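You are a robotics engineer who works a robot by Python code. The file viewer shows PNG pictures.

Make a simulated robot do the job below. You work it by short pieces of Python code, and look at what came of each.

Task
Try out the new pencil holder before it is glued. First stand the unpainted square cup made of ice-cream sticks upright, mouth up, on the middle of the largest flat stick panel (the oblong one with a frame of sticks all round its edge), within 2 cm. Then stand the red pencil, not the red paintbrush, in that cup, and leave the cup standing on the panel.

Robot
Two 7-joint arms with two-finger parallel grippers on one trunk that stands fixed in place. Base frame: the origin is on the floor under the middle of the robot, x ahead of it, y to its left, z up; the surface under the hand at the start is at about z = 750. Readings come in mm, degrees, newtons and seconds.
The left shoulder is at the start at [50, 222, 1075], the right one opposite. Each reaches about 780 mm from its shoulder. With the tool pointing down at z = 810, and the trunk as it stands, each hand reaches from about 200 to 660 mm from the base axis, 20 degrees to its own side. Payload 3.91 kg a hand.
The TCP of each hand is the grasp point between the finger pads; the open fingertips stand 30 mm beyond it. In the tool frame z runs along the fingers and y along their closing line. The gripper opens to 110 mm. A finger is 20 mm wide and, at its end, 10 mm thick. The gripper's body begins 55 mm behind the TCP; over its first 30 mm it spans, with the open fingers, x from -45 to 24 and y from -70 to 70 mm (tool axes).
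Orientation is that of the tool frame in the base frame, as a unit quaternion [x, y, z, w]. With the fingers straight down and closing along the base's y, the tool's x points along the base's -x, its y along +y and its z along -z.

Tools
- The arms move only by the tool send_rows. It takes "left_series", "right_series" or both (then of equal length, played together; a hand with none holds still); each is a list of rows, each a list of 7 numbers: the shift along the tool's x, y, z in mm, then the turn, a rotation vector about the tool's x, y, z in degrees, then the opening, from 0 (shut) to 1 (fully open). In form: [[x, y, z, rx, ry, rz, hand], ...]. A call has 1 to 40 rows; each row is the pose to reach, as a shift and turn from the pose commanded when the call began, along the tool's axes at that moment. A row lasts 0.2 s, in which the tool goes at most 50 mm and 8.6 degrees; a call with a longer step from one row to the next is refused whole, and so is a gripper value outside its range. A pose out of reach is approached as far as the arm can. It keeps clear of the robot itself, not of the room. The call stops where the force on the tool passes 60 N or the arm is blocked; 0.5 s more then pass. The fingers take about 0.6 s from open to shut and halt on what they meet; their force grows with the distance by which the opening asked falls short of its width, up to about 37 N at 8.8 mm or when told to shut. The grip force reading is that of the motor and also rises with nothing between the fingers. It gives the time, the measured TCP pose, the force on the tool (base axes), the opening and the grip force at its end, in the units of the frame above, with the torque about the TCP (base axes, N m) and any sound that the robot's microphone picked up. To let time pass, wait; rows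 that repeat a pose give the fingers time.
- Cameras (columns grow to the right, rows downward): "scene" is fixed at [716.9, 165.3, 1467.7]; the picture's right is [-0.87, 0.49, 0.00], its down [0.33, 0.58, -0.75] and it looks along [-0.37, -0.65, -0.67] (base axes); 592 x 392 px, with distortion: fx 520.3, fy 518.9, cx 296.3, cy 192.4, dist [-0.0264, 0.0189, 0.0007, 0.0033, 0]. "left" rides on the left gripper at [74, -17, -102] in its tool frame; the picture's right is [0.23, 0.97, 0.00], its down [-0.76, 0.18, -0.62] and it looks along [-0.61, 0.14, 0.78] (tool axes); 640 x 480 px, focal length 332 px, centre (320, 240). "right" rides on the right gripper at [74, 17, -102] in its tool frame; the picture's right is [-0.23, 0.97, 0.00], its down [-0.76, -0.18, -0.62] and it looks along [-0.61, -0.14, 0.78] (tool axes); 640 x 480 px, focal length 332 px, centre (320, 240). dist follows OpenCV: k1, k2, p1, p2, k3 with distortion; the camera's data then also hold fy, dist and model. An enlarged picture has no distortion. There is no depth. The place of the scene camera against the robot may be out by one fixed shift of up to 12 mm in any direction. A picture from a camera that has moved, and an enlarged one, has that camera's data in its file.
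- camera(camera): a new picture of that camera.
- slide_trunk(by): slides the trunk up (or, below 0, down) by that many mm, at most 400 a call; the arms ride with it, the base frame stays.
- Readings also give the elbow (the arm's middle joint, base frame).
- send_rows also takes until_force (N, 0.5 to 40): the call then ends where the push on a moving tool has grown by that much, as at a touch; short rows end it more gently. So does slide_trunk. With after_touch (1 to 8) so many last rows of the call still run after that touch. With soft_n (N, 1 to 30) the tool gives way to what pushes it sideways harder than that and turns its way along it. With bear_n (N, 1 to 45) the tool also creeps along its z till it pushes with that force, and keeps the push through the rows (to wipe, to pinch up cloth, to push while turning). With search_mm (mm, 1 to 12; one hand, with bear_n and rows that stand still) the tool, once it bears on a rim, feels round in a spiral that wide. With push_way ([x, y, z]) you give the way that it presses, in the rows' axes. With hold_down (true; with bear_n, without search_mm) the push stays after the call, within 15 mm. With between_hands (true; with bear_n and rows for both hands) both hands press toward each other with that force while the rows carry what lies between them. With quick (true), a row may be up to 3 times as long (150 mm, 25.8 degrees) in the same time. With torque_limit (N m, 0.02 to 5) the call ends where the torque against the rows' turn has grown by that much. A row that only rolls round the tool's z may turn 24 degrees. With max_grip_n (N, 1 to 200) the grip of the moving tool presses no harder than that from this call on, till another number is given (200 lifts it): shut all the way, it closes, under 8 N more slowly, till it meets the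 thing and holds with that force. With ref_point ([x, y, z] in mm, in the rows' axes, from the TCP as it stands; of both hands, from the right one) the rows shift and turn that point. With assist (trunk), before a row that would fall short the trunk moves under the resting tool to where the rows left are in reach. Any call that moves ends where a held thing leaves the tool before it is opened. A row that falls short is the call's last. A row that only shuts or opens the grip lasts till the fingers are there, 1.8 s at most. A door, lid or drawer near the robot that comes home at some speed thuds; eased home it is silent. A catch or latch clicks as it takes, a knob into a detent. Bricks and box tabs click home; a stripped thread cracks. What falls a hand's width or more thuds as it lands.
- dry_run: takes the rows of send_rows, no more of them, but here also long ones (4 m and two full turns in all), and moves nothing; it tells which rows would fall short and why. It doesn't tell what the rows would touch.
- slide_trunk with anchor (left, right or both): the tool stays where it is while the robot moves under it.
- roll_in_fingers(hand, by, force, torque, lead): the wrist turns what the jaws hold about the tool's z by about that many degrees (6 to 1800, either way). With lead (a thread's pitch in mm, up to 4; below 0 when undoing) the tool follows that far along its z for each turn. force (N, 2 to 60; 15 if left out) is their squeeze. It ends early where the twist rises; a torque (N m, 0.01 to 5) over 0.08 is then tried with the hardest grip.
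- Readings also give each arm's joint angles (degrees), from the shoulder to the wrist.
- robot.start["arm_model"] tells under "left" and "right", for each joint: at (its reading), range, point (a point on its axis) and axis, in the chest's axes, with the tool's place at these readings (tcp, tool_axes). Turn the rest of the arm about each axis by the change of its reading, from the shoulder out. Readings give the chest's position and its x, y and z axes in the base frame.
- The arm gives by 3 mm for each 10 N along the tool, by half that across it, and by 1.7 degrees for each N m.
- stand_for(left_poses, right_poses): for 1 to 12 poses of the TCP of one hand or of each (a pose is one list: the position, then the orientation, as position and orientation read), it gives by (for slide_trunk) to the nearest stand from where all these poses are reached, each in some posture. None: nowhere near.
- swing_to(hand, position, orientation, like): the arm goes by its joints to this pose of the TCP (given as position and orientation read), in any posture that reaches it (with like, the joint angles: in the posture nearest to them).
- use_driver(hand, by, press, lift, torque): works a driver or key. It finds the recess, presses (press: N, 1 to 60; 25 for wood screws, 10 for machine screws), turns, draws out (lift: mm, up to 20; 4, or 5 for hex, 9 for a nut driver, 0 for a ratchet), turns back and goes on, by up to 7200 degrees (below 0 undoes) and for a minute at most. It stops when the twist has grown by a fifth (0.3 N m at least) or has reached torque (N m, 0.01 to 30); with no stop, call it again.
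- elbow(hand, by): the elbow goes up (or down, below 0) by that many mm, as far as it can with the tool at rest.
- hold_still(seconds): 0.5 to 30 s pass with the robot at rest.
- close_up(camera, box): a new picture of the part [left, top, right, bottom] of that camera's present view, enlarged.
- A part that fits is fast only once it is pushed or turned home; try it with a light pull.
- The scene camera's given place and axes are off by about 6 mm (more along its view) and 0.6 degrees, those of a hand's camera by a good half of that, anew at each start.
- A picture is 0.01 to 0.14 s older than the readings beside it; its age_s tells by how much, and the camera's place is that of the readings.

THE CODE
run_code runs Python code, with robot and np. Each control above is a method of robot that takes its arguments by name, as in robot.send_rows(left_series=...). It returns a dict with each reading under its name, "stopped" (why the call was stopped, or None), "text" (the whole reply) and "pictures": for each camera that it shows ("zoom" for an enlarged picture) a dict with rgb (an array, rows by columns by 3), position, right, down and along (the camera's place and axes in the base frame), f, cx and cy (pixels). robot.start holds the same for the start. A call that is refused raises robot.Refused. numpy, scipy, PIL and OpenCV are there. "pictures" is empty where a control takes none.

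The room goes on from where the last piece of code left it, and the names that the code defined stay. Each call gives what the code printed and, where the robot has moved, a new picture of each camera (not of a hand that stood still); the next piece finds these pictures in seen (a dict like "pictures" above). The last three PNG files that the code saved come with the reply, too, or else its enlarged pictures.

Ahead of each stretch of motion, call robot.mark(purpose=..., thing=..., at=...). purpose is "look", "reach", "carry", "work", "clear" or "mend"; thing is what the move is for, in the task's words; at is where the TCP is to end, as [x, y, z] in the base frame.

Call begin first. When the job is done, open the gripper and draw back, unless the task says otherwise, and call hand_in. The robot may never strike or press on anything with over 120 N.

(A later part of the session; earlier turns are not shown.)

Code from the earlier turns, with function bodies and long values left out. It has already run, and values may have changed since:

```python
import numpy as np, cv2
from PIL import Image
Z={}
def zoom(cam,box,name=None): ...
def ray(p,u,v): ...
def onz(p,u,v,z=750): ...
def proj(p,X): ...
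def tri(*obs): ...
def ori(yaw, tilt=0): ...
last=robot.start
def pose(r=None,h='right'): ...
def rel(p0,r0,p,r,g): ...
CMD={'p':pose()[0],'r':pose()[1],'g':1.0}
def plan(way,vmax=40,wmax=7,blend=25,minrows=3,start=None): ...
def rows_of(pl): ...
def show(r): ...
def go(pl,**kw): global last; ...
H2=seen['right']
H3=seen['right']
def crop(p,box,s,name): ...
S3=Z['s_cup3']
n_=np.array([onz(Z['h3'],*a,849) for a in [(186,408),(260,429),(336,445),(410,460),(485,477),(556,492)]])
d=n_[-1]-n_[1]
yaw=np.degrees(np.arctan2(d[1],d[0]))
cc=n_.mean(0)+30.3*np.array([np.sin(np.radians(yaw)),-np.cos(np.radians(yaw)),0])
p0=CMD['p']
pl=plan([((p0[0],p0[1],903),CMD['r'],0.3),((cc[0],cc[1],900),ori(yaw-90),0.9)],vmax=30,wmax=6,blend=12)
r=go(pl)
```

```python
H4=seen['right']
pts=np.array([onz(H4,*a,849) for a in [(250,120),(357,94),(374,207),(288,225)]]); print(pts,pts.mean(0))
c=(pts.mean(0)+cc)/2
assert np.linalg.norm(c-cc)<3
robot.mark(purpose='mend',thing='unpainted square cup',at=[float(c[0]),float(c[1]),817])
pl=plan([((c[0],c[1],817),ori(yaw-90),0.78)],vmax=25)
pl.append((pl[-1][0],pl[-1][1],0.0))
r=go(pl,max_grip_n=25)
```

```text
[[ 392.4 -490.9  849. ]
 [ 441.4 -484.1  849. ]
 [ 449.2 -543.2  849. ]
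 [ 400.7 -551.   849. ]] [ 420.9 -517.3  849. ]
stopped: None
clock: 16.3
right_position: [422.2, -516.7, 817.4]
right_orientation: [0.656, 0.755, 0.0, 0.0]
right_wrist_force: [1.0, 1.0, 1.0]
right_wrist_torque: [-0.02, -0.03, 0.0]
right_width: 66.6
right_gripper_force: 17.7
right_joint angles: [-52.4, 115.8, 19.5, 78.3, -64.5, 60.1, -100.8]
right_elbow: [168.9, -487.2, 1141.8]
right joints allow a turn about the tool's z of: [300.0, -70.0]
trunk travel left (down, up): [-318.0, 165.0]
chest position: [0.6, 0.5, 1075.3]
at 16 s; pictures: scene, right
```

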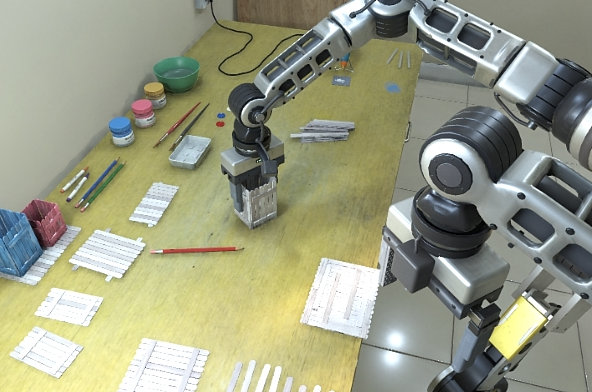

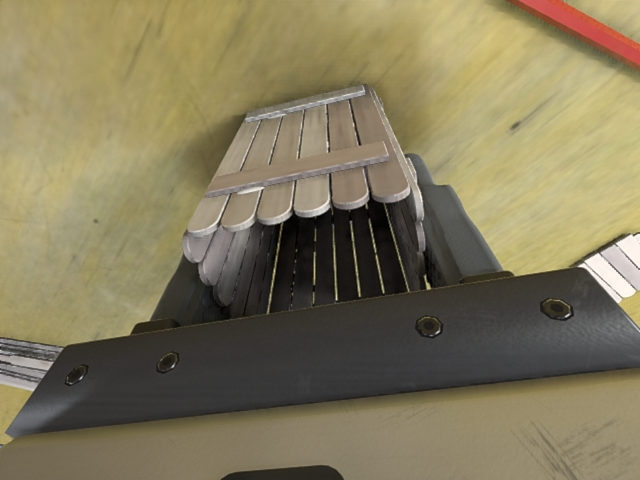

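```python
H5=seen['right']
robot.mark(purpose='carry',thing='unpainted square cup',at=[382,-262,821])
p0=CMD['p']
pl=plan([((p0[0],p0[1],839),CMD['r'],0),((382,-262,835),ori(-45.4),0)],vmax=22,wmax=5,blend=14)
print(len(pl))
r=go(pl)
zoom('scene',[270,200,410,345],'s_over')
```

```text
16
stopped: None
clock: 19.8
right_position: [382.1, -260.0, 836.6]
right_orientation: [0.386, 0.922, 0.0, 0.001]
right_wrist_force: [0.4, -0.5, -0.3]
right_wrist_torque: [-0.04, -0.01, 0.01]
right_width: 66.5
right_gripper_force: 21.6
right_joint angles: [-49.7, 134.2, 27.4, 117.7, -76.6, 51.6, -82.6]
right_elbow: [225.1, -427.8, 1201.2]
right joints allow a turn about the tool's z of: [260.0, -90.0]
trunk travel left (down, up): [-318.0, 165.0]
chest position: [0.7, 0.6, 1075.6]
s_over {'position': array([ 716.9,  165.3, 1467.7]), 'right': array([-0.9,  0.5,  0. ]), 'down': array([ 0.3,  0.6, -0.7]), 'along': array([-0.4, -0.7, -0.7]), 'f': 1401.9, 'cx': 178.5, 'cy': -20.7, 'age_s': 0.028, 'rgb': (393, 592, 3)}
at 20 s; pictures: scene, right, s_over.png
```

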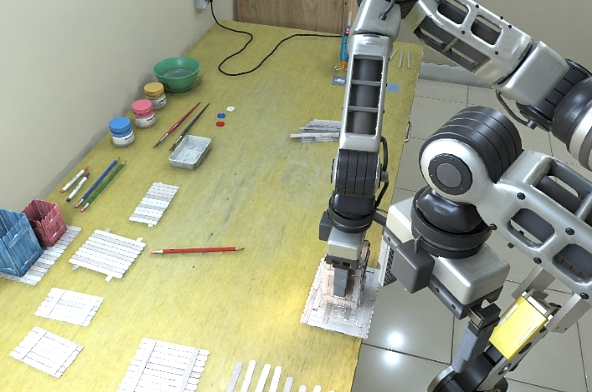

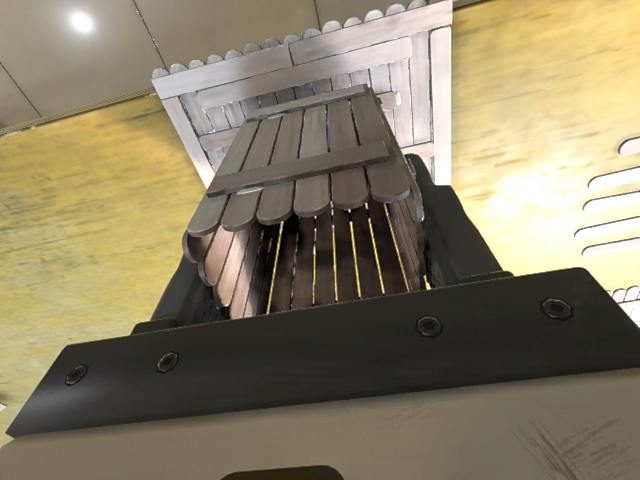

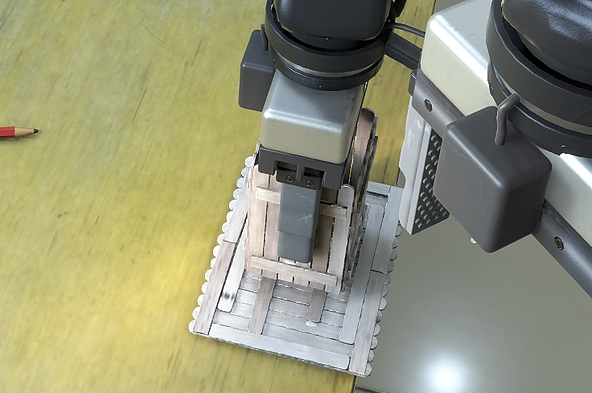

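```python
H6=seen['right']
for z in (754,756):
    a=onz(H6,152,80,z);b=onz(H6,452,0,z);j=onz(H6,290,44,z);e=onz(H6,291,35,z)
    d=(b-a)/np.linalg.norm(b-a); n=np.array([d[1],-d[0],0])
    print(a,b,j,e,np.linalg.norm(b-a),np.degrees(np.arctan2(d[1],d[0])),(a+b)/2+n*52)
print('cup bottom edge',onz(H6,247,112,769.2),onz(H6,366,83,769.2), onz(H5,247,112,750),onz(H5,366,83,750))
print(tri((H6,290,44),(Z['r_panel'],409,165),(Z['s_panel'],419,209)))
```

```text
[ 290.7 -275.4  754. ] [ 396.1 -172.5  754. ] [ 342.7 -225.1  754. ] [ 341.4 -221.6  754. ] 147.23811009939882 44.32613757657438 [ 379.7 -261.2  754. ]
[ 291.3 -274.5  756. ] [ 395.5 -172.8  756. ] [ 342.7 -224.7  756. ] [ 341.4 -221.3  756. ] 145.61832891018656 44.32613757657436 [ 379.7 -260.8  756. ]
cup bottom edge [ 338.3 -259.2  769.2] [ 380.3 -218.1  769.2] [ 387.2 -490.1  750. ] [ 445.8 -481.9  750. ]
(array([ 343.9, -226. ,  756.9]), [np.float64(1.8140280609789465), np.float64(3.132551746496176), np.float64(4.930716519156676)])
at 20 s; pictures: none, as the robot has not moved
```

```python
robot.mark(purpose='carry',thing='unpainted square cup',at=[382,-262,821])
pl=[(np.array([382,-262,z],float),ori(-45.4),0.0) for z in (831,827,824.5,822.5,821,819.5,818,816.5)]
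r=go(pl,until_force=3)
```

```text
stopped: stopped in row 8 (right hand): the force on the tool changed by as much as was asked; the commanded pose now lies on the row's line, as far along as the tool got
clock: 22.0
right_position: [381.1, -262.0, 820.5]
right_orientation: [0.386, 0.922, 0.0, 0.001]
right_wrist_force: [0.3, 0.0, 0.1]
right_wrist_torque: [-0.03, 0.04, -0.02]
right_width: 66.5
right_gripper_force: 21.8
right_joint angles: [-52.1, 134.9, 26.8, 117.1, -78.4, 49.5, -81.7]
right_elbow: [232.2, -426.7, 1195.4]
right joints allow a turn about the tool's z of: [260.0, -90.0]
trunk travel left (down, up): [-318.0, 164.0]
chest position: [0.6, 0.5, 1075.6]
stopped in row 8 (right hand): the force on the tool changed by as much as was asked; the commanded pose now lies on the row's line, as far along as the tool got
at 22 s; pictures: scene, right
```

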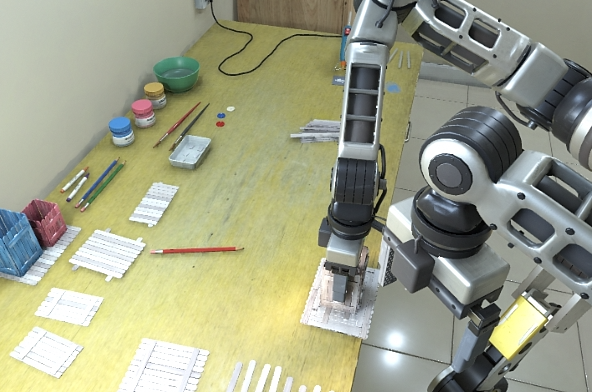

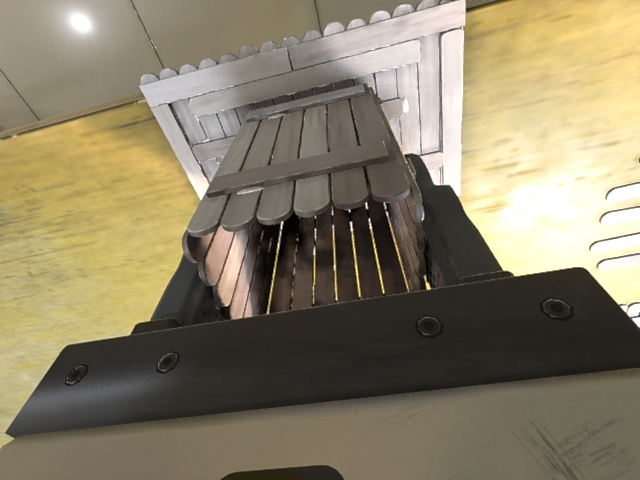

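```python
H7=seen['right']
robot.mark(purpose='clear',thing='unpainted square cup',at=[381,-262,905])
p0=CMD['p'].copy(); r0=CMD['r']
pl=[(p0,r0,0.85)]+plan([((p0[0],p0[1],905),r0,0.85)],vmax=30,start=(p0,r0,0.85))
r=go(pl)
H8=robot.camera(camera='right')['pictures']['right']; Image.fromarray(H8['rgb']).save('h8.png')
zoom('right',[200,50,440,230],'r_cup4')
tip=np.array([483,-440.7,753.7]); er=np.array([640.5,-518,753.7]); u=(er-tip)/np.linalg.norm(er-tip)
pyaw=np.degrees(np.arctan2(u[1],u[0])); gp=er-128*u
Rg=ori(pyaw,12); zt=Rg.apply([0,0,1])
tcp_g=gp-29.5*zt
print(pyaw,gp,tcp_g,tcp_g+Rg.apply([10,0,30]))
robot.mark(purpose='reach',thing='red pencil',at=[float(x) for x in tcp_g])
hov=tcp_g+[0,0,30]
mid=CMD['p']+0.3*(hov-CMD['p']); mid[2]=903
pl=plan([(mid,ori(-40,3),0.75),(hov,Rg,0.33)],vmax=38,blend=30)
print(len(pl))
r=go(pl)
```

```text
stopped: None
clock: 24.0
right_position: [383.0, -264.0, 905.2]
right_orientation: [0.387, 0.922, 0.0, 0.0]
right_wrist_force: [-0.3, -0.2, 0.1]
right_wrist_torque: [0.02, -0.01, 0.03]
right_width: 93.4
right_gripper_force: 0.1
right_joint angles: [-38.8, 131.5, 29.6, 118.3, -67.8, 61.9, -87.7]
right_elbow: [190.8, -436.0, 1226.0]
right joints allow a turn about the tool's z of: [270.0, -90.0]
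trunk travel left (down, up): [-318.0, 164.0]
chest position: [0.6, 0.5, 1075.6]
r_cup4 {'position': array([ 342.7, -198.3, 1007.5]), 'right': array([ 0.9,  0.5, -0. ]), 'down': array([ 0.4, -0.7,  0.6]), 'along': array([ 0.3, -0.5, -0.8]), 'f': 886.1, 'cx': 320.0, 'cy': 506.7, 'age_s': 0.044, 'rgb': (480, 640, 3)}
-26.14151119731456 [ 525.6 -461.6  753.7] [ 520.1 -458.9  782.6] [ 516.9 -457.3  751.1]
10
stopped: None
clock: 26.5
right_position: [520.6, -458.6, 811.0]
right_orientation: [0.223, 0.97, -0.022, 0.099]
right_wrist_force: [0.0, 0.6, -0.2]
right_wrist_torque: [-0.02, 0.0, 0.02]
right_width: 36.8
right_gripper_force: 0.1
right_joint angles: [-65.6, 129.0, 29.9, 72.9, -67.0, 48.5, -144.8]
right_elbow: [232.2, -448.3, 1139.5]
right joints allow a turn about the tool's z of: [330.0, -30.0]
trunk travel left (down, up): [-318.0, 164.0]
chest position: [0.6, 0.5, 1075.0]
at 26 s; pictures: scene, right, h8.png, r_cup4.png
```

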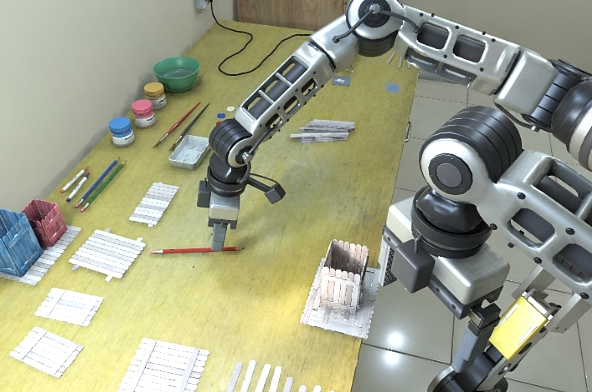

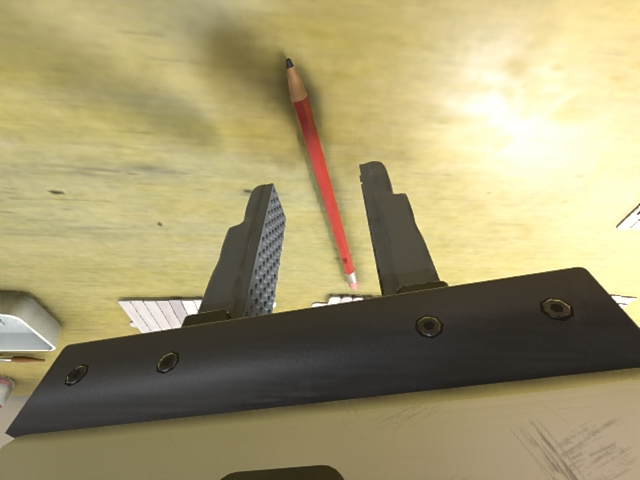

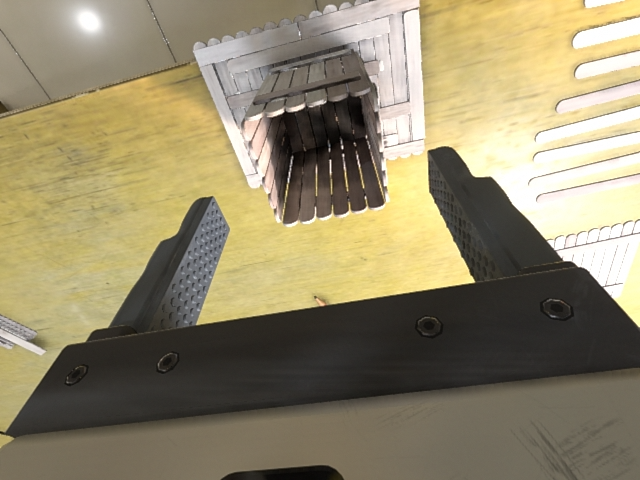

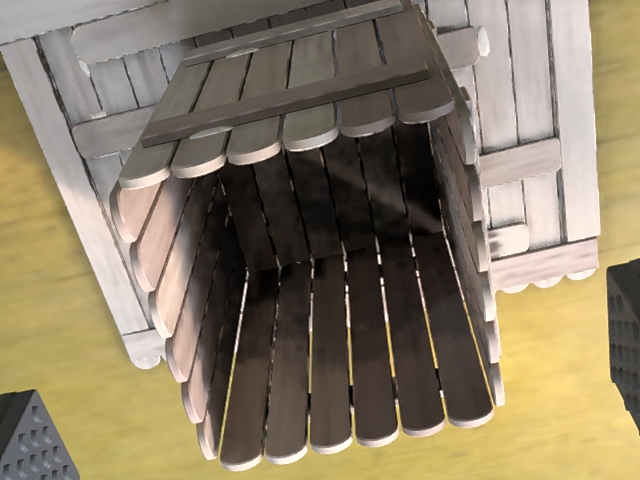

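```python
H9=seen['right']
for z in (753,754,756):
    a=onz(H9,288,58,z);b=onz(H9,354,288,z);m=onz(H9,322,178,z)
    print(a,b,np.linalg.norm(b-a),np.degrees(np.arctan2(*(b-a)[[1,0]])),pose()[1].inv().apply(m-pose()[0]))
print(tri((H9,288,58),(Z['r_pen3'],194,58),(Z['r_cup'],591,222),(H8,314,296)))
C4=Z['r_cup4']
pts=np.array([onz(C4,*a,853) for a in [(144,183),(426,117),(471,423),(241,467)]]); print('cup',pts,pts.mean(0))
pc=np.array([onz(H8,*a,753) for a in [(192,43),(419,-8),(425,153),(248,188)]]); print('panel',pc,pc.mean(0))
zoom('scene',[290,230,390,345],'s_cupon')
zoom('scene',[170,205,270,275],'s_hover')
```

```text
[ 483.6 -443.3  753. ] [ 646.3 -522.   753. ] 180.75439867841695 -25.79807144127014 [-11.3  -2.6  61.5]
[ 483.3 -443.   754. ] [ 644.9 -521.1  754. ] 179.48949735806406 -25.798071441270135 [-10.7  -2.5  60.4]
[ 482.8 -442.5  756. ] [ 642.1 -519.5  756. ] 176.95969471735847 -25.798071441270142 [-9.5 -2.2 58.1]
(array([ 482.7, -440.9,  756.2]), [np.float64(1.444561003936087), np.float64(0.29520663083327675), np.float64(2.007124484181552), np.float64(0.7602450946024778)])
cup [[ 343.8 -258.4  853. ]
 [ 379.  -224.2  853. ]
 [ 422.2 -268.3  853. ]
 [ 386.8 -303.2  853. ]] [ 383.  -263.5  853. ]
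panel [[ 288.6 -273.2  753. ]
 [ 398.9 -173.8  753. ]
 [ 474.2 -250.4  753. ]
 [ 364.9 -355.1  753. ]] [ 381.6 -263.1  753. ]
s_cupon {'position': array([ 716.9,  165.3, 1467.7]), 'right': array([-0.9,  0.5,  0. ]), 'down': array([ 0.3,  0.6, -0.7]), 'along': array([-0.4, -0.7, -0.7]), 'f': 1766.8, 'cx': 147.9, 'cy': -127.9, 'age_s': 0.031, 'rgb': (393, 592, 3)}
s_hover {'position': array([ 716.9,  165.3, 1467.7]), 'right': array([-0.9,  0.5,  0. ]), 'down': array([ 0.3,  0.6, -0.7]), 'along': array([-0.4, -0.7, -0.7]), 'f': 2900.6, 'cx': 723.0, 'cy': -70.6, 'age_s': 0.031, 'rgb': (393, 592, 3)}
at 26 s; pictures: s_cupon.png, s_hover.png
```

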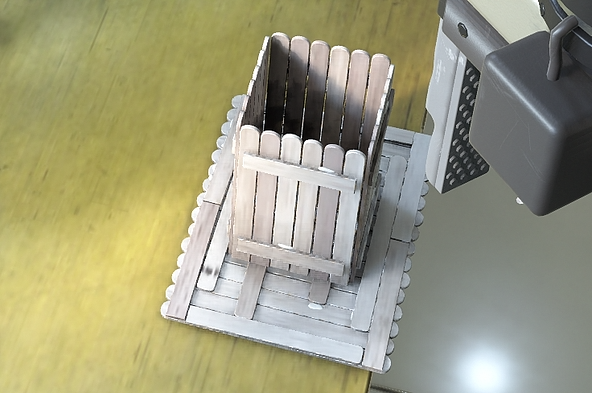

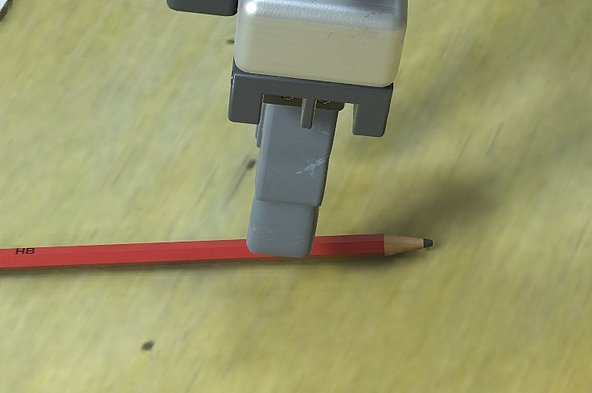

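```python
CMD.update(p=pose()[0])
Rg=ori(-26.0,12)
g=np.array([520.6,-458.6,0])+Rg.apply([0,-2.2,0])
robot.mark(purpose='reach',thing='red pencil',at=[float(g[0]),float(g[1]),782])
pl=[(np.array([g[0],g[1],z]),Rg,o) for z,o in ((805,.3),(800,.27),(795,.24),(790,.24),(786.5,.24),(784.5,.24),(783,.24),(781.8,.24),(780.6,.24),(779.4,.24))]
r=go(pl,until_force=2.5)
```

```text
stopped: stopped in row 10 (right hand): the force on the tool changed by as much as was asked; the commanded pose now lies on the row's line, as far along as the tool got
clock: 29.2
right_position: [520.4, -460.4, 781.1]
right_orientation: [0.222, 0.969, -0.022, 0.103]
right_wrist_force: [0.4, 0.5, 0.5]
right_wrist_torque: [0.05, 0.0, 0.0]
right_width: 26.6
right_gripper_force: 0.0
right_joint angles: [-66.4, 136.6, 16.8, 71.2, -52.6, 37.7, -150.2]
right_elbow: [258.1, -423.2, 1144.9]
right joints allow a turn about the tool's z of: [330.0, -20.0]
trunk travel left (down, up): [-318.0, 165.0]
chest position: [-0.1, -0.4, 1077.1]
stopped in row 10 (right hand): the force on the tool changed by as much as was asked; the commanded pose now lies on the row's line, as far along as the tool got
at 29 s; pictures: scene, right
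```

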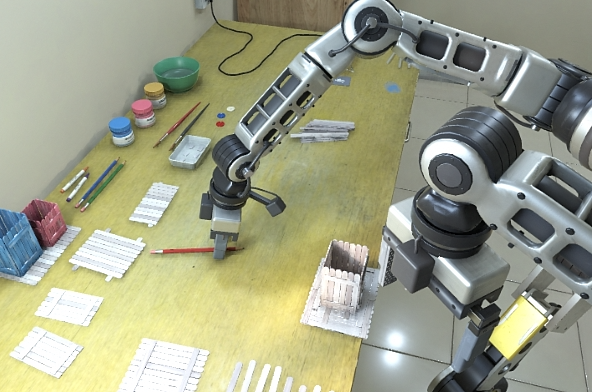

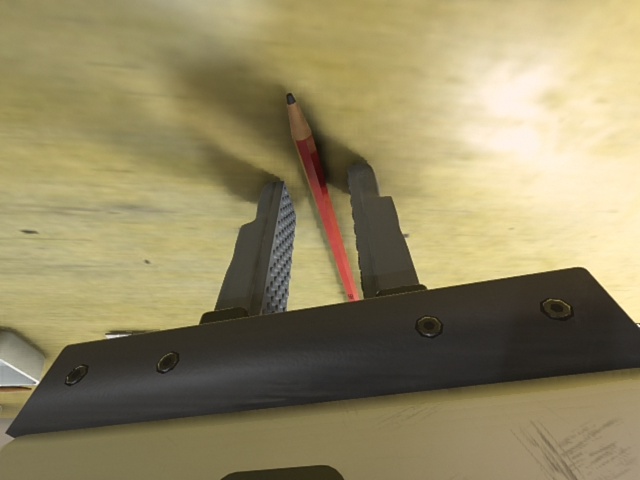

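```python
pl=[(CMD['p']+[0,0,0.3],CMD['r'],0.0)]
r=go(pl,max_grip_n=30)
zoom('right',[230,80,430,310],'r_grip')
zoom('scene',[170,215,270,280],'s_grip')
```

```text
stopped: None
clock: 30.1
right_position: [520.3, -460.5, 781.0]
right_orientation: [0.222, 0.969, -0.021, 0.102]
right_wrist_force: [-0.4, -0.2, 1.1]
right_wrist_torque: [0.01, 0.0, -0.02]
right_width: 6.1
right_gripper_force: 34.2
right_joint angles: [-66.4, 136.5, 16.8, 71.2, -52.6, 37.7, -150.2]
right_elbow: [258.1, -423.2, 1144.9]
right joints allow a turn about the tool's z of: [330.0, -20.0]
trunk travel left (down, up): [-318.0, 165.0]
chest position: [-0.1, -0.4, 1077.1]
r_grip {'position': array([ 442.3, -404.4,  865.8]), 'right': array([0.6, 0.8, 0.1]), 'down': array([ 0.5, -0.4,  0.8]), 'along': array([ 0.6, -0.5, -0.6]), 'f': 693.5, 'cx': 299.1, 'cy': 333.9, 'age_s': 0.026, 'rgb': (480, 640, 3)}
s_grip {'position': array([ 716.9,  165.3, 1467.7]), 'right': array([-0.9,  0.5,  0. ]), 'down': array([ 0.3,  0.6, -0.7]), 'along': array([-0.4, -0.7, -0.7]), 'f': 3062.2, 'cx': 746.8, 'cy': -129.7, 'age_s': 0.046, 'rgb': (393, 592, 3)}
at 30 s; pictures: scene, right, r_grip.png, s_grip.png
```

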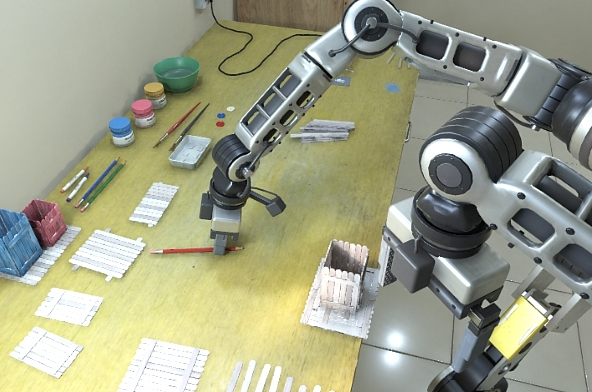

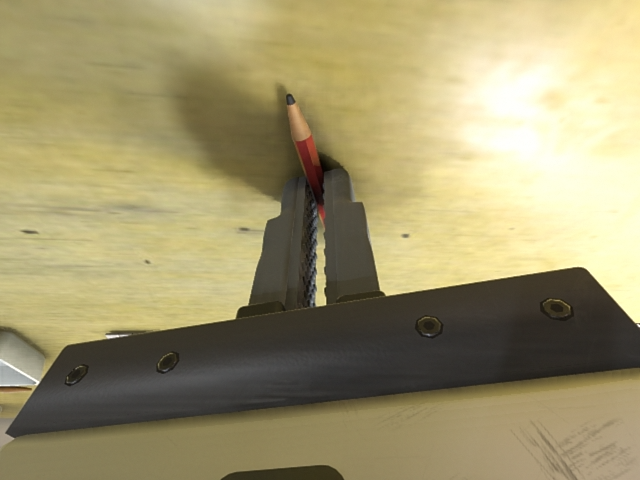

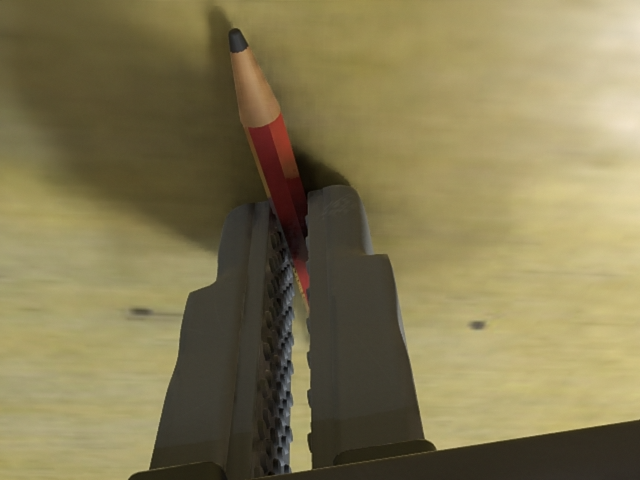

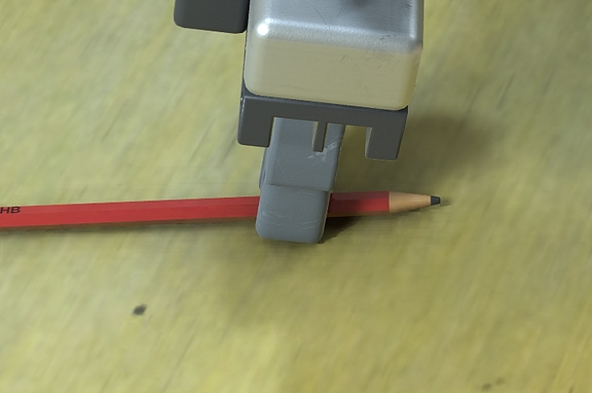

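```python
pm,rm=pose()
tip_t=rm.inv().apply(np.array([483,-442.3,753.6])-pm); er_t=rm.inv().apply(np.array([640.3,-518.8,753.6])-pm)
print(tip_t,er_t)
cup=np.array([382.3,-262.8,853.])
Rf=ori(-90.4,-60)
hov2=np.array([cup[0],cup[1],875])-Rf.apply(er_t)
p0=CMD['p']
way=[(p0+[0,0,45],CMD['r'],0),((440,-345,1005),ori(-75,-45),0),(hov2,Rf,0)]
pl=plan(way,vmax=28,wmax=6,blend=35)
for p,r_,g_ in pl: print(p,p+r_.apply(er_t),p+r_.apply(tip_t))
dn=[(hov2+[0,0,-d],Rf,0) for d in (40,80,118)]
print(robot.dry_run(right_series=rows_of(pl+dn))['text'])
```

```text
[46.3  0.  18.2] [-124.8   -0.4   54.4]
[ 520.4 -460.4  785.7] [ 640.4 -518.8  758.7] [ 483.1 -442.3  758.2]
[ 520.4 -460.4  798.8] [ 640.4 -518.8  771.7] [ 483.1 -442.3  771.3]
[ 519.7 -459.5  819.2] [ 639.3 -518.4  791.1] [ 482.5 -440.9  792. ]
[ 515.6 -453.5  836.9] [ 631.5 -515.9  802.3] [ 478.2 -432.3  811.8]
[ 509.4 -444.7  850.8] [ 619.6 -511.5  806.6] [ 472.3 -419.9  828.9]
[ 503.2 -435.8  864.5] [ 606.8 -506.1  810.8] [ 466.7 -407.5  846.1]
[ 497.1 -426.9  878.3] [ 593.3 -499.7  815.1] [ 461.4 -395.5  863.5]
[ 490.9 -418.   892. ] [ 579.2 -492.3  819.8] [ 456.6 -383.7  881. ]
[ 484.7 -409.1  905.8] [ 564.7 -483.8  824.7] [ 452.1 -372.2  898.6]
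[ 478.5 -400.2  919.5] [ 549.7 -474.4  830.1] [ 447.9 -361.1  916.3]
[ 472.3 -391.4  933.3] [ 534.4 -463.8  836.1] [ 444.1 -350.4  933.9]
[ 466.1 -382.5  947. ] [ 518.8 -452.3  842.6] [ 440.5 -340.1  951.6]
[ 459.9 -373.6  960.7] [ 503.1 -439.8  849.8] [ 437.3 -330.1  969.2]
[ 453.7 -364.7  974.5] [ 487.3 -426.3  857.7] [ 434.2 -320.6  986.6]
[ 447.5 -355.8  988.2] [ 471.5 -411.9  866.4] [ 431.4 -311.5 1004. ]
[ 440.6 -345.4 1000.6] [ 455.7 -395.1  874.7] [ 427.9 -301.3 1019.7]
[ 429.5 -327.1 1005.9] [ 439.  -369.8  876.9] [ 420.  -283.5 1027.9]
[ 416.2 -304.5 1007.2] [ 422.2 -339.7  875.8] [ 409.6 -261.8 1031.9]
[ 402.9 -281.7 1008.5] [ 405.9 -309.1  875.1] [ 399.1 -240.3 1035.8]
[ 391.7 -262.7 1009.5] [ 392.7 -283.4  874.9] [ 390.3 -222.6 1038.9]
[ 385.1 -251.3 1010.1] [ 384.9 -268.   875. ] [ 384.9 -212.1 1040.7]
[ 382.8 -247.5 1010.3] [ 382.3 -262.8  875. ] [ 383.2 -208.6 1041.3]
every row is in reach
at 30 s; pictures: scene
```

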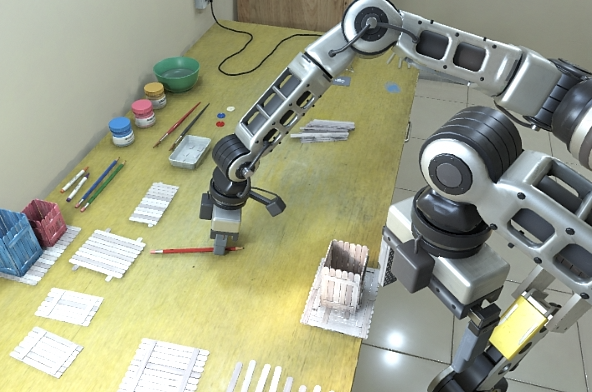

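```python
robot.mark(purpose='carry',thing='red pencil',at=[float(hov2[0]),float(hov2[1]),float(hov2[2]-118)])
r=go(pl)
zoom('right',[200,70,460,330],'r_hov')
zoom('scene',[290,140,420,320],'s_hov')
```

```text
stopped: None
clock: 35.0
right_position: [383.7, -248.5, 1011.2]
right_orientation: [0.616, 0.61, 0.352, -0.353]
right_wrist_force: [0.6, 0.6, 0.4]
right_wrist_torque: [0.02, 0.02, -0.03]
right_width: 6.1
right_gripper_force: 34.3
right_joint angles: [-23.0, 114.1, 13.1, 105.8, -7.2, 64.0, -94.5]
right_elbow: [118.8, -490.2, 1184.0]
right joints allow a turn about the tool's z of: [300.0, -90.0]
trunk travel left (down, up): [-318.0, 165.0]
chest position: [-0.5, 1.3, 1075.7]
r_hov {'position': array([ 401.4, -297.2, 1125.5]), 'right': array([ 1. , -0.1, -0.2]), 'down': array([-0.2, -0.9, -0.3]), 'along': array([-0.1,  0.4, -0.9]), 'f': 613.5, 'cx': 301.5, 'cy': 313.8, 'age_s': 0.037, 'rgb': (480, 640, 3)}
s_hov {'position': array([ 716.9,  165.3, 1467.7]), 'right': array([-0.9,  0.5,  0. ]), 'down': array([ 0.3,  0.6, -0.7]), 'along': array([-0.4, -0.7, -0.7]), 'f': 1130.6, 'cx': 168.5, 'cy': 114.1, 'age_s': 0.024, 'rgb': (393, 592, 3)}
at 35 s; pictures: scene, right, r_hov.png, s_hov.png
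```

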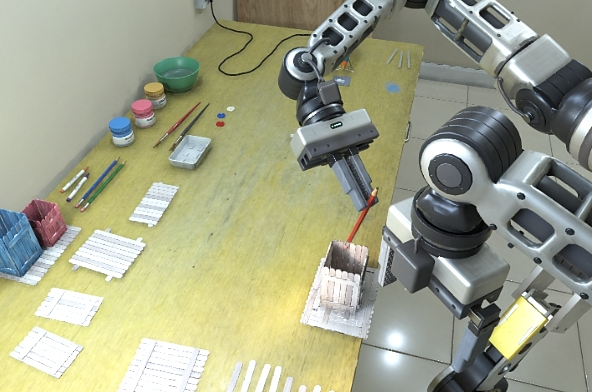

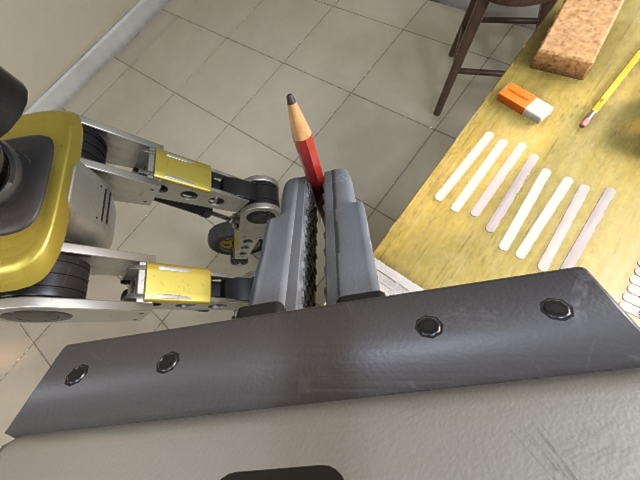

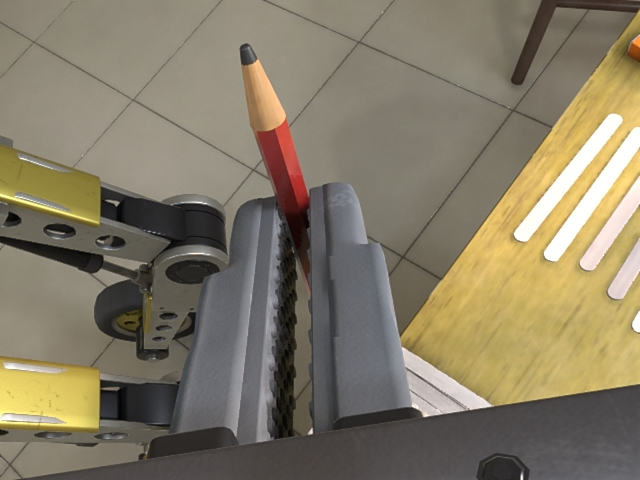

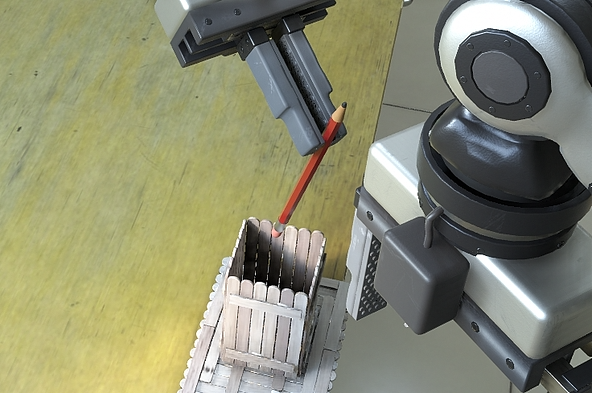

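```python
pm,rm=pose(); Sh=Z['s_hov']
E=pm+rm.apply(er_t);Tp=pm+rm.apply(tip_t)
print(E,Tp,proj(Sh,E),proj(Sh,Tp),proj(Sh,cup))
cs=np.array([onz(Sh,*a,852) for a in [(247,217),(325,233),(308,295),(226,276)]]);print(cs,cs.mean(0),onz(Sh,275,236,E[2]),onz(Sh,345,102,Tp[2]))
zoom('scene',[315,215,385,285],'s_hov2')
```

```text
[ 382.4 -264.2  875.9] [ 384.2 -209.5 1042. ] [282. 233.] [351.9 100. ] [281.1 255.9]
[[ 382.6 -307.8  852. ]
 [ 341.4 -266.2  852. ]
 [ 385.4 -224.5  852. ]
 [ 425.9 -267.1  852. ]] [ 383.8 -266.4  852. ] [ 388.2 -264.3  875.9] [ 388.6 -210.1 1042. ]
s_hov2 {'position': array([ 716.9,  165.3, 1467.7]), 'right': array([-0.9,  0.5,  0. ]), 'down': array([ 0.3,  0.6, -0.7]), 'along': array([-0.4, -0.7, -0.7]), 'f': 2907.5, 'cx': -3.6, 'cy': -126.5, 'age_s': 0.024, 'rgb': (393, 592, 3)}
at 35 s; pictures: s_hov2.png
```

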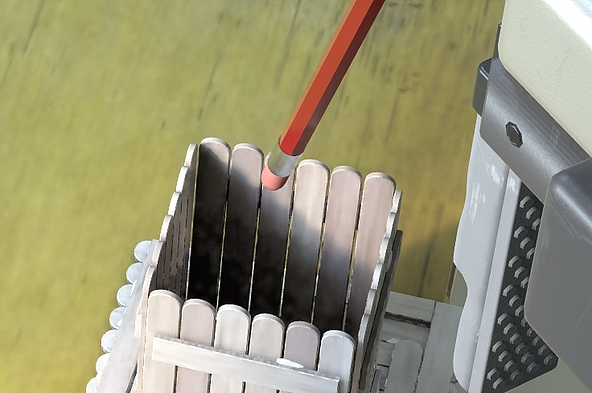

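```python
CMD.update(p=pose()[0],r=pose()[1])
Rf=CMD['r']
def tcp_for(z): return np.array([380.5,-266,z])-Rf.apply(er_t)
robot.mark(purpose='carry',thing='red pencil',at=[float(x) for x in tcp_for(757)])
r=go(plan([(tcp_for(775),Rf,0)],vmax=22))
if r['stopped'] is None and np.linalg.norm(r['right_wrist_force'])<2.5:
    r=go([(tcp_for(z),Rf,0.0) for z in (770.5,766.5,763.5,761.5,760,758.7,757.4,756.1,754.8,753.5)],until_force=2)
pm,rm=pose();print('eraser',pm+rm.apply(er_t),'low finger corner',pm+rm.apply([-10,0,30]))
zoom('scene',[290,200,400,340],'s_in')
```

```text
stopped: None
clock: 36.9
right_position: [381.4, -249.7, 909.4]
right_orientation: [0.616, 0.61, 0.353, -0.353]
right_wrist_force: [-0.6, 0.2, 0.7]
right_wrist_torque: [0.01, -0.02, 0.0]
right_width: 6.1
right_gripper_force: 34.4
right_joint angles: [-42.6, 113.0, 16.3, 104.7, -6.8, 56.2, -109.0]
right_elbow: [147.5, -494.9, 1155.1]
right joints allow a turn about the tool's z of: [320.0, -70.0]
trunk travel left (down, up): [-318.0, 165.0]
chest position: [-0.6, 1.3, 1076.1]
stopped: stopped in row 10 (right hand): the force on the tool changed by as much as was asked; the commanded pose now lies on the row's line, as far along as the tool got
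clock: 39.5
right_position: [380.3, -249.3, 892.4]
right_orientation: [0.616, 0.61, 0.352, -0.353]
right_wrist_force: [-0.2, 0.6, 0.4]
right_wrist_torque: [-0.04, -0.02, -0.02]
right_width: 6.1
right_gripper_force: 34.3
right_joint angles: [-47.0, 113.2, 17.7, 104.1, -6.2, 54.9, -111.8]
right_elbow: [153.7, -493.2, 1143.8]
right joints allow a turn about the tool's z of: [320.0, -70.0]
trunk travel left (down, up): [-317.0, 165.0]
chest position: [-0.6, 1.3, 1076.0]
stopped in row 10 (right hand): the force on the tool changed by as much as was asked; the commanded pose now lies on the row's line, as far along as the tool got
eraser [ 379.  -265.   757.1] low finger corner [ 380.3 -228.4  868.7]
s_in {'position': array([ 716.9,  165.3, 1467.7]), 'right': array([-0.9,  0.5,  0. ]), 'down': array([ 0.3,  0.6, -0.7]), 'along': array([-0.4, -0.7, -0.7]), 'f': 1452.9, 'cx': 160.3, 'cy': -21.4, 'age_s': 0.031, 'rgb': (393, 592, 3)}
at 40 s; pictures: scene, right, s_in.png
```

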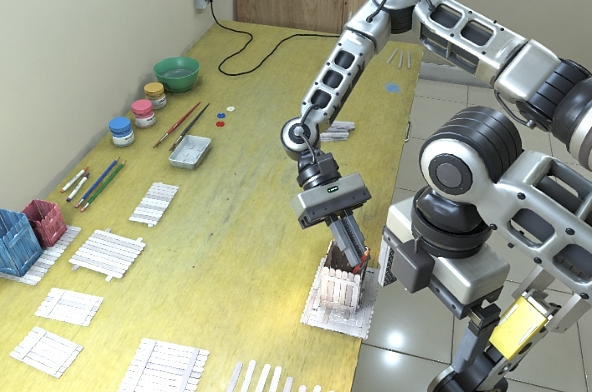

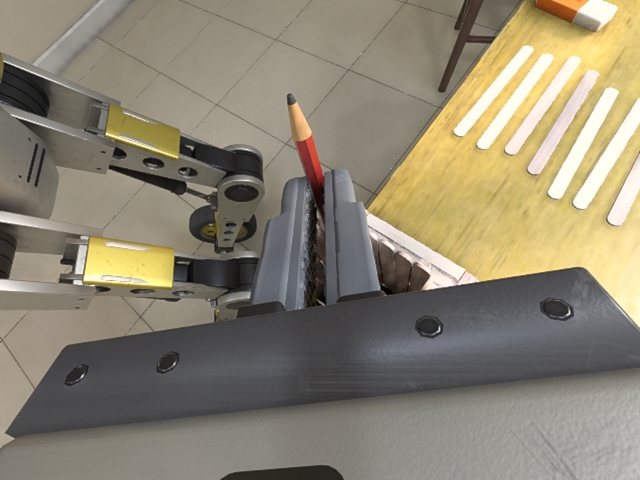

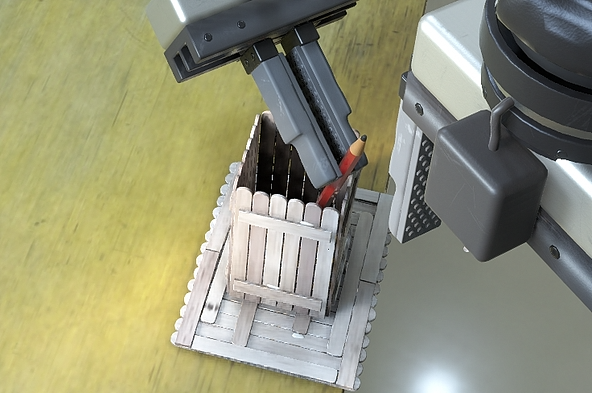

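```python
p0=CMD['p'].copy(); r0=CMD['r']
end=p0+r0.apply([0,0,-130])+[0,0,25]
robot.mark(purpose='clear',thing='red pencil',at=[float(x) for x in end])
pl=[(p0,r0,0.35)]+plan([(end,r0,0.8)],vmax=30,start=(p0,r0,0.35))
r=go(pl)
zoom('scene',[290,225,400,345],'s_done')
zoom('right',[180,120,480,340],'r_done')
```

```text
stopped: None
clock: 41.9
right_position: [381.4, -361.7, 982.6]
right_orientation: [0.614, 0.61, 0.354, -0.355]
right_wrist_force: [-0.6, 0.0, 0.0]
right_wrist_torque: [-0.02, -0.02, -0.04]
right_width: 86.8
right_gripper_force: 0.2
right_joint angles: [-23.6, 105.6, 8.8, 87.7, -13.6, 82.6, -102.2]
right_elbow: [99.9, -508.3, 1144.6]
right joints allow a turn about the tool's z of: [310.0, -80.0]
trunk travel left (down, up): [-317.0, 165.0]
chest position: [-0.6, 1.3, 1076.0]
s_done {'position': array([ 716.9,  165.3, 1467.7]), 'right': array([-0.9,  0.5,  0. ]), 'down': array([ 0.3,  0.6, -0.7]), 'along': array([-0.4, -0.7, -0.7]), 'f': 1694.4, 'cx': 137.7, 'cy': -106.6, 'age_s': 0.038, 'rgb': (393, 592, 3)}
r_done {'position': array([ 398.4, -413.4, 1096.5]), 'right': array([ 1. , -0.1, -0.2]), 'down': array([-0.2, -0.9, -0.3]), 'along': array([-0.1,  0.4, -0.9]), 'f': 708.9, 'cx': 298.7, 'cy': 261.3, 'age_s': 0.019, 'rgb': (480, 640, 3)}
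at 42 s; pictures: scene, right, s_done.png, r_done.png
```

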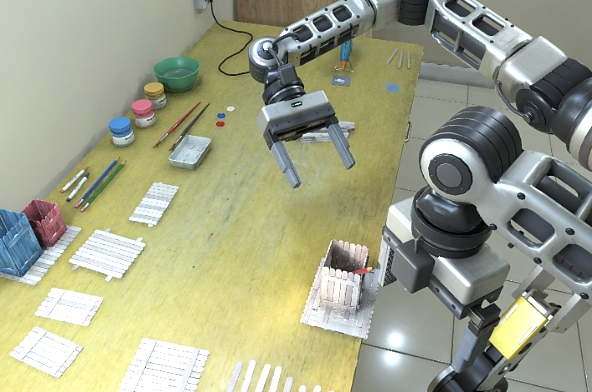

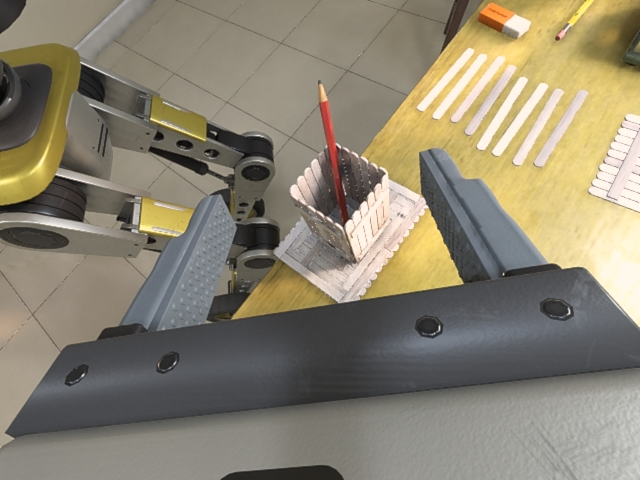

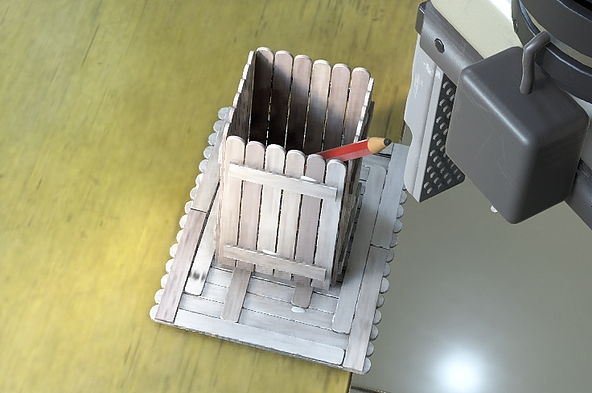

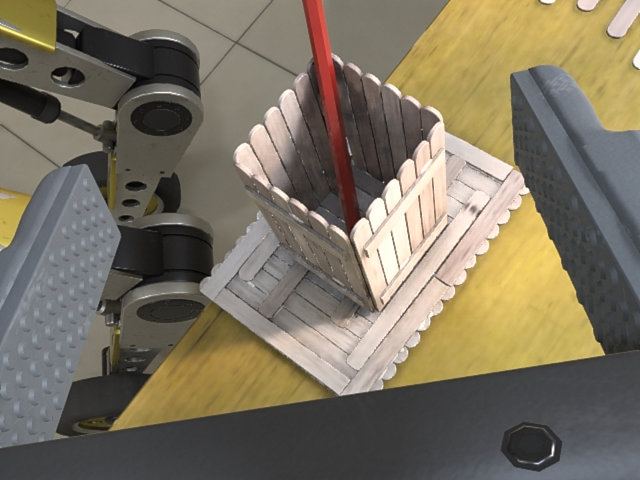

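```python
HF=seen['right'];Sd=Z['s_done'];Rd=Z['r_done']
HF=robot.camera(camera='right')['pictures']['right']
tipX,e=tri((HF,319,80),(Sd,390,141));print('tip',tipX,e)
def plane(p,a,b):
    n=np.cross(ray(p,*a)[1],ray(p,*b)[1]);return n/np.linalg.norm(n)
d=np.cross(plane(Rd,(312,0),(353,220)),plane(Sd,(390,141),(325,156)));d/=np.linalg.norm(d);d*=np.sign(d[2])
print('lean',np.degrees(np.arccos(d[2])),'eraser',tipX-175*d)
cs=np.array([onz(Sd,*a,852) for a in [(254,47),(373,71),(347,163),(223,136)]]);print('cup',cs.mean(0))
pc=np.array([onz(Sd,*a,754) for a in [(192,210),(390,248)]]);print('panel mid',pc,pc.mean(0))
a=robot.start['pictures']['scene']['rgb'];b=robot.camera(camera='scene')['pictures']['scene']['rgb']
df=np.abs(cv2.GaussianBlur(a,(3,3),0).astype(int)-cv2.GaussianBlur(b,(3,3),0)).clip(0,85).astype(np.uint8)*3
Image.fromarray(df).save('diff.png')
zoom('right',[230,65,450,310],'r_done2')
```

```text
tip [ 384.6 -196.8  898. ] [np.float64(1.5769880696104226), np.float64(1.5769880696104681)]
lean 37.42610436724447 eraser [ 379. -303.  759.]
cup [ 383.7 -266.8  852. ]
panel mid [[ 420.5 -301.4  754. ]
 [ 344.5 -230.6  754. ]] [ 382.5 -266.   754. ]
r_done2 {'position': array([ 398.4, -413.4, 1096.5]), 'right': array([ 1. , -0.1, -0.2]), 'down': array([-0.2, -0.9, -0.3]), 'along': array([-0.1,  0.4, -0.9]), 'f': 651.0, 'cx': 280.8, 'cy': 342.9, 'age_s': 0.019, 'rgb': (480, 640, 3)}
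at 42 s; pictures: diff.png, r_done2.png
```

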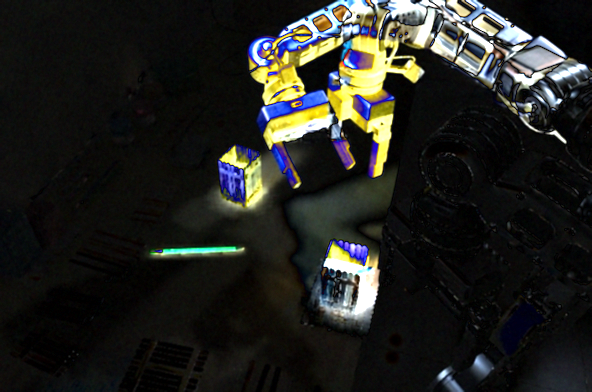

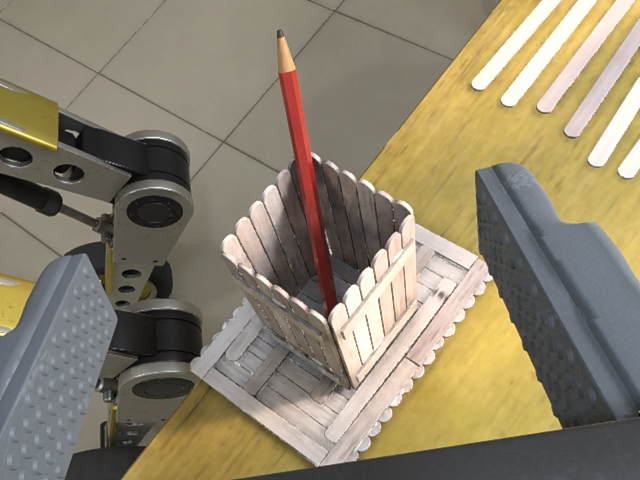

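Request:
hand_in()

```text
Handed in.
```

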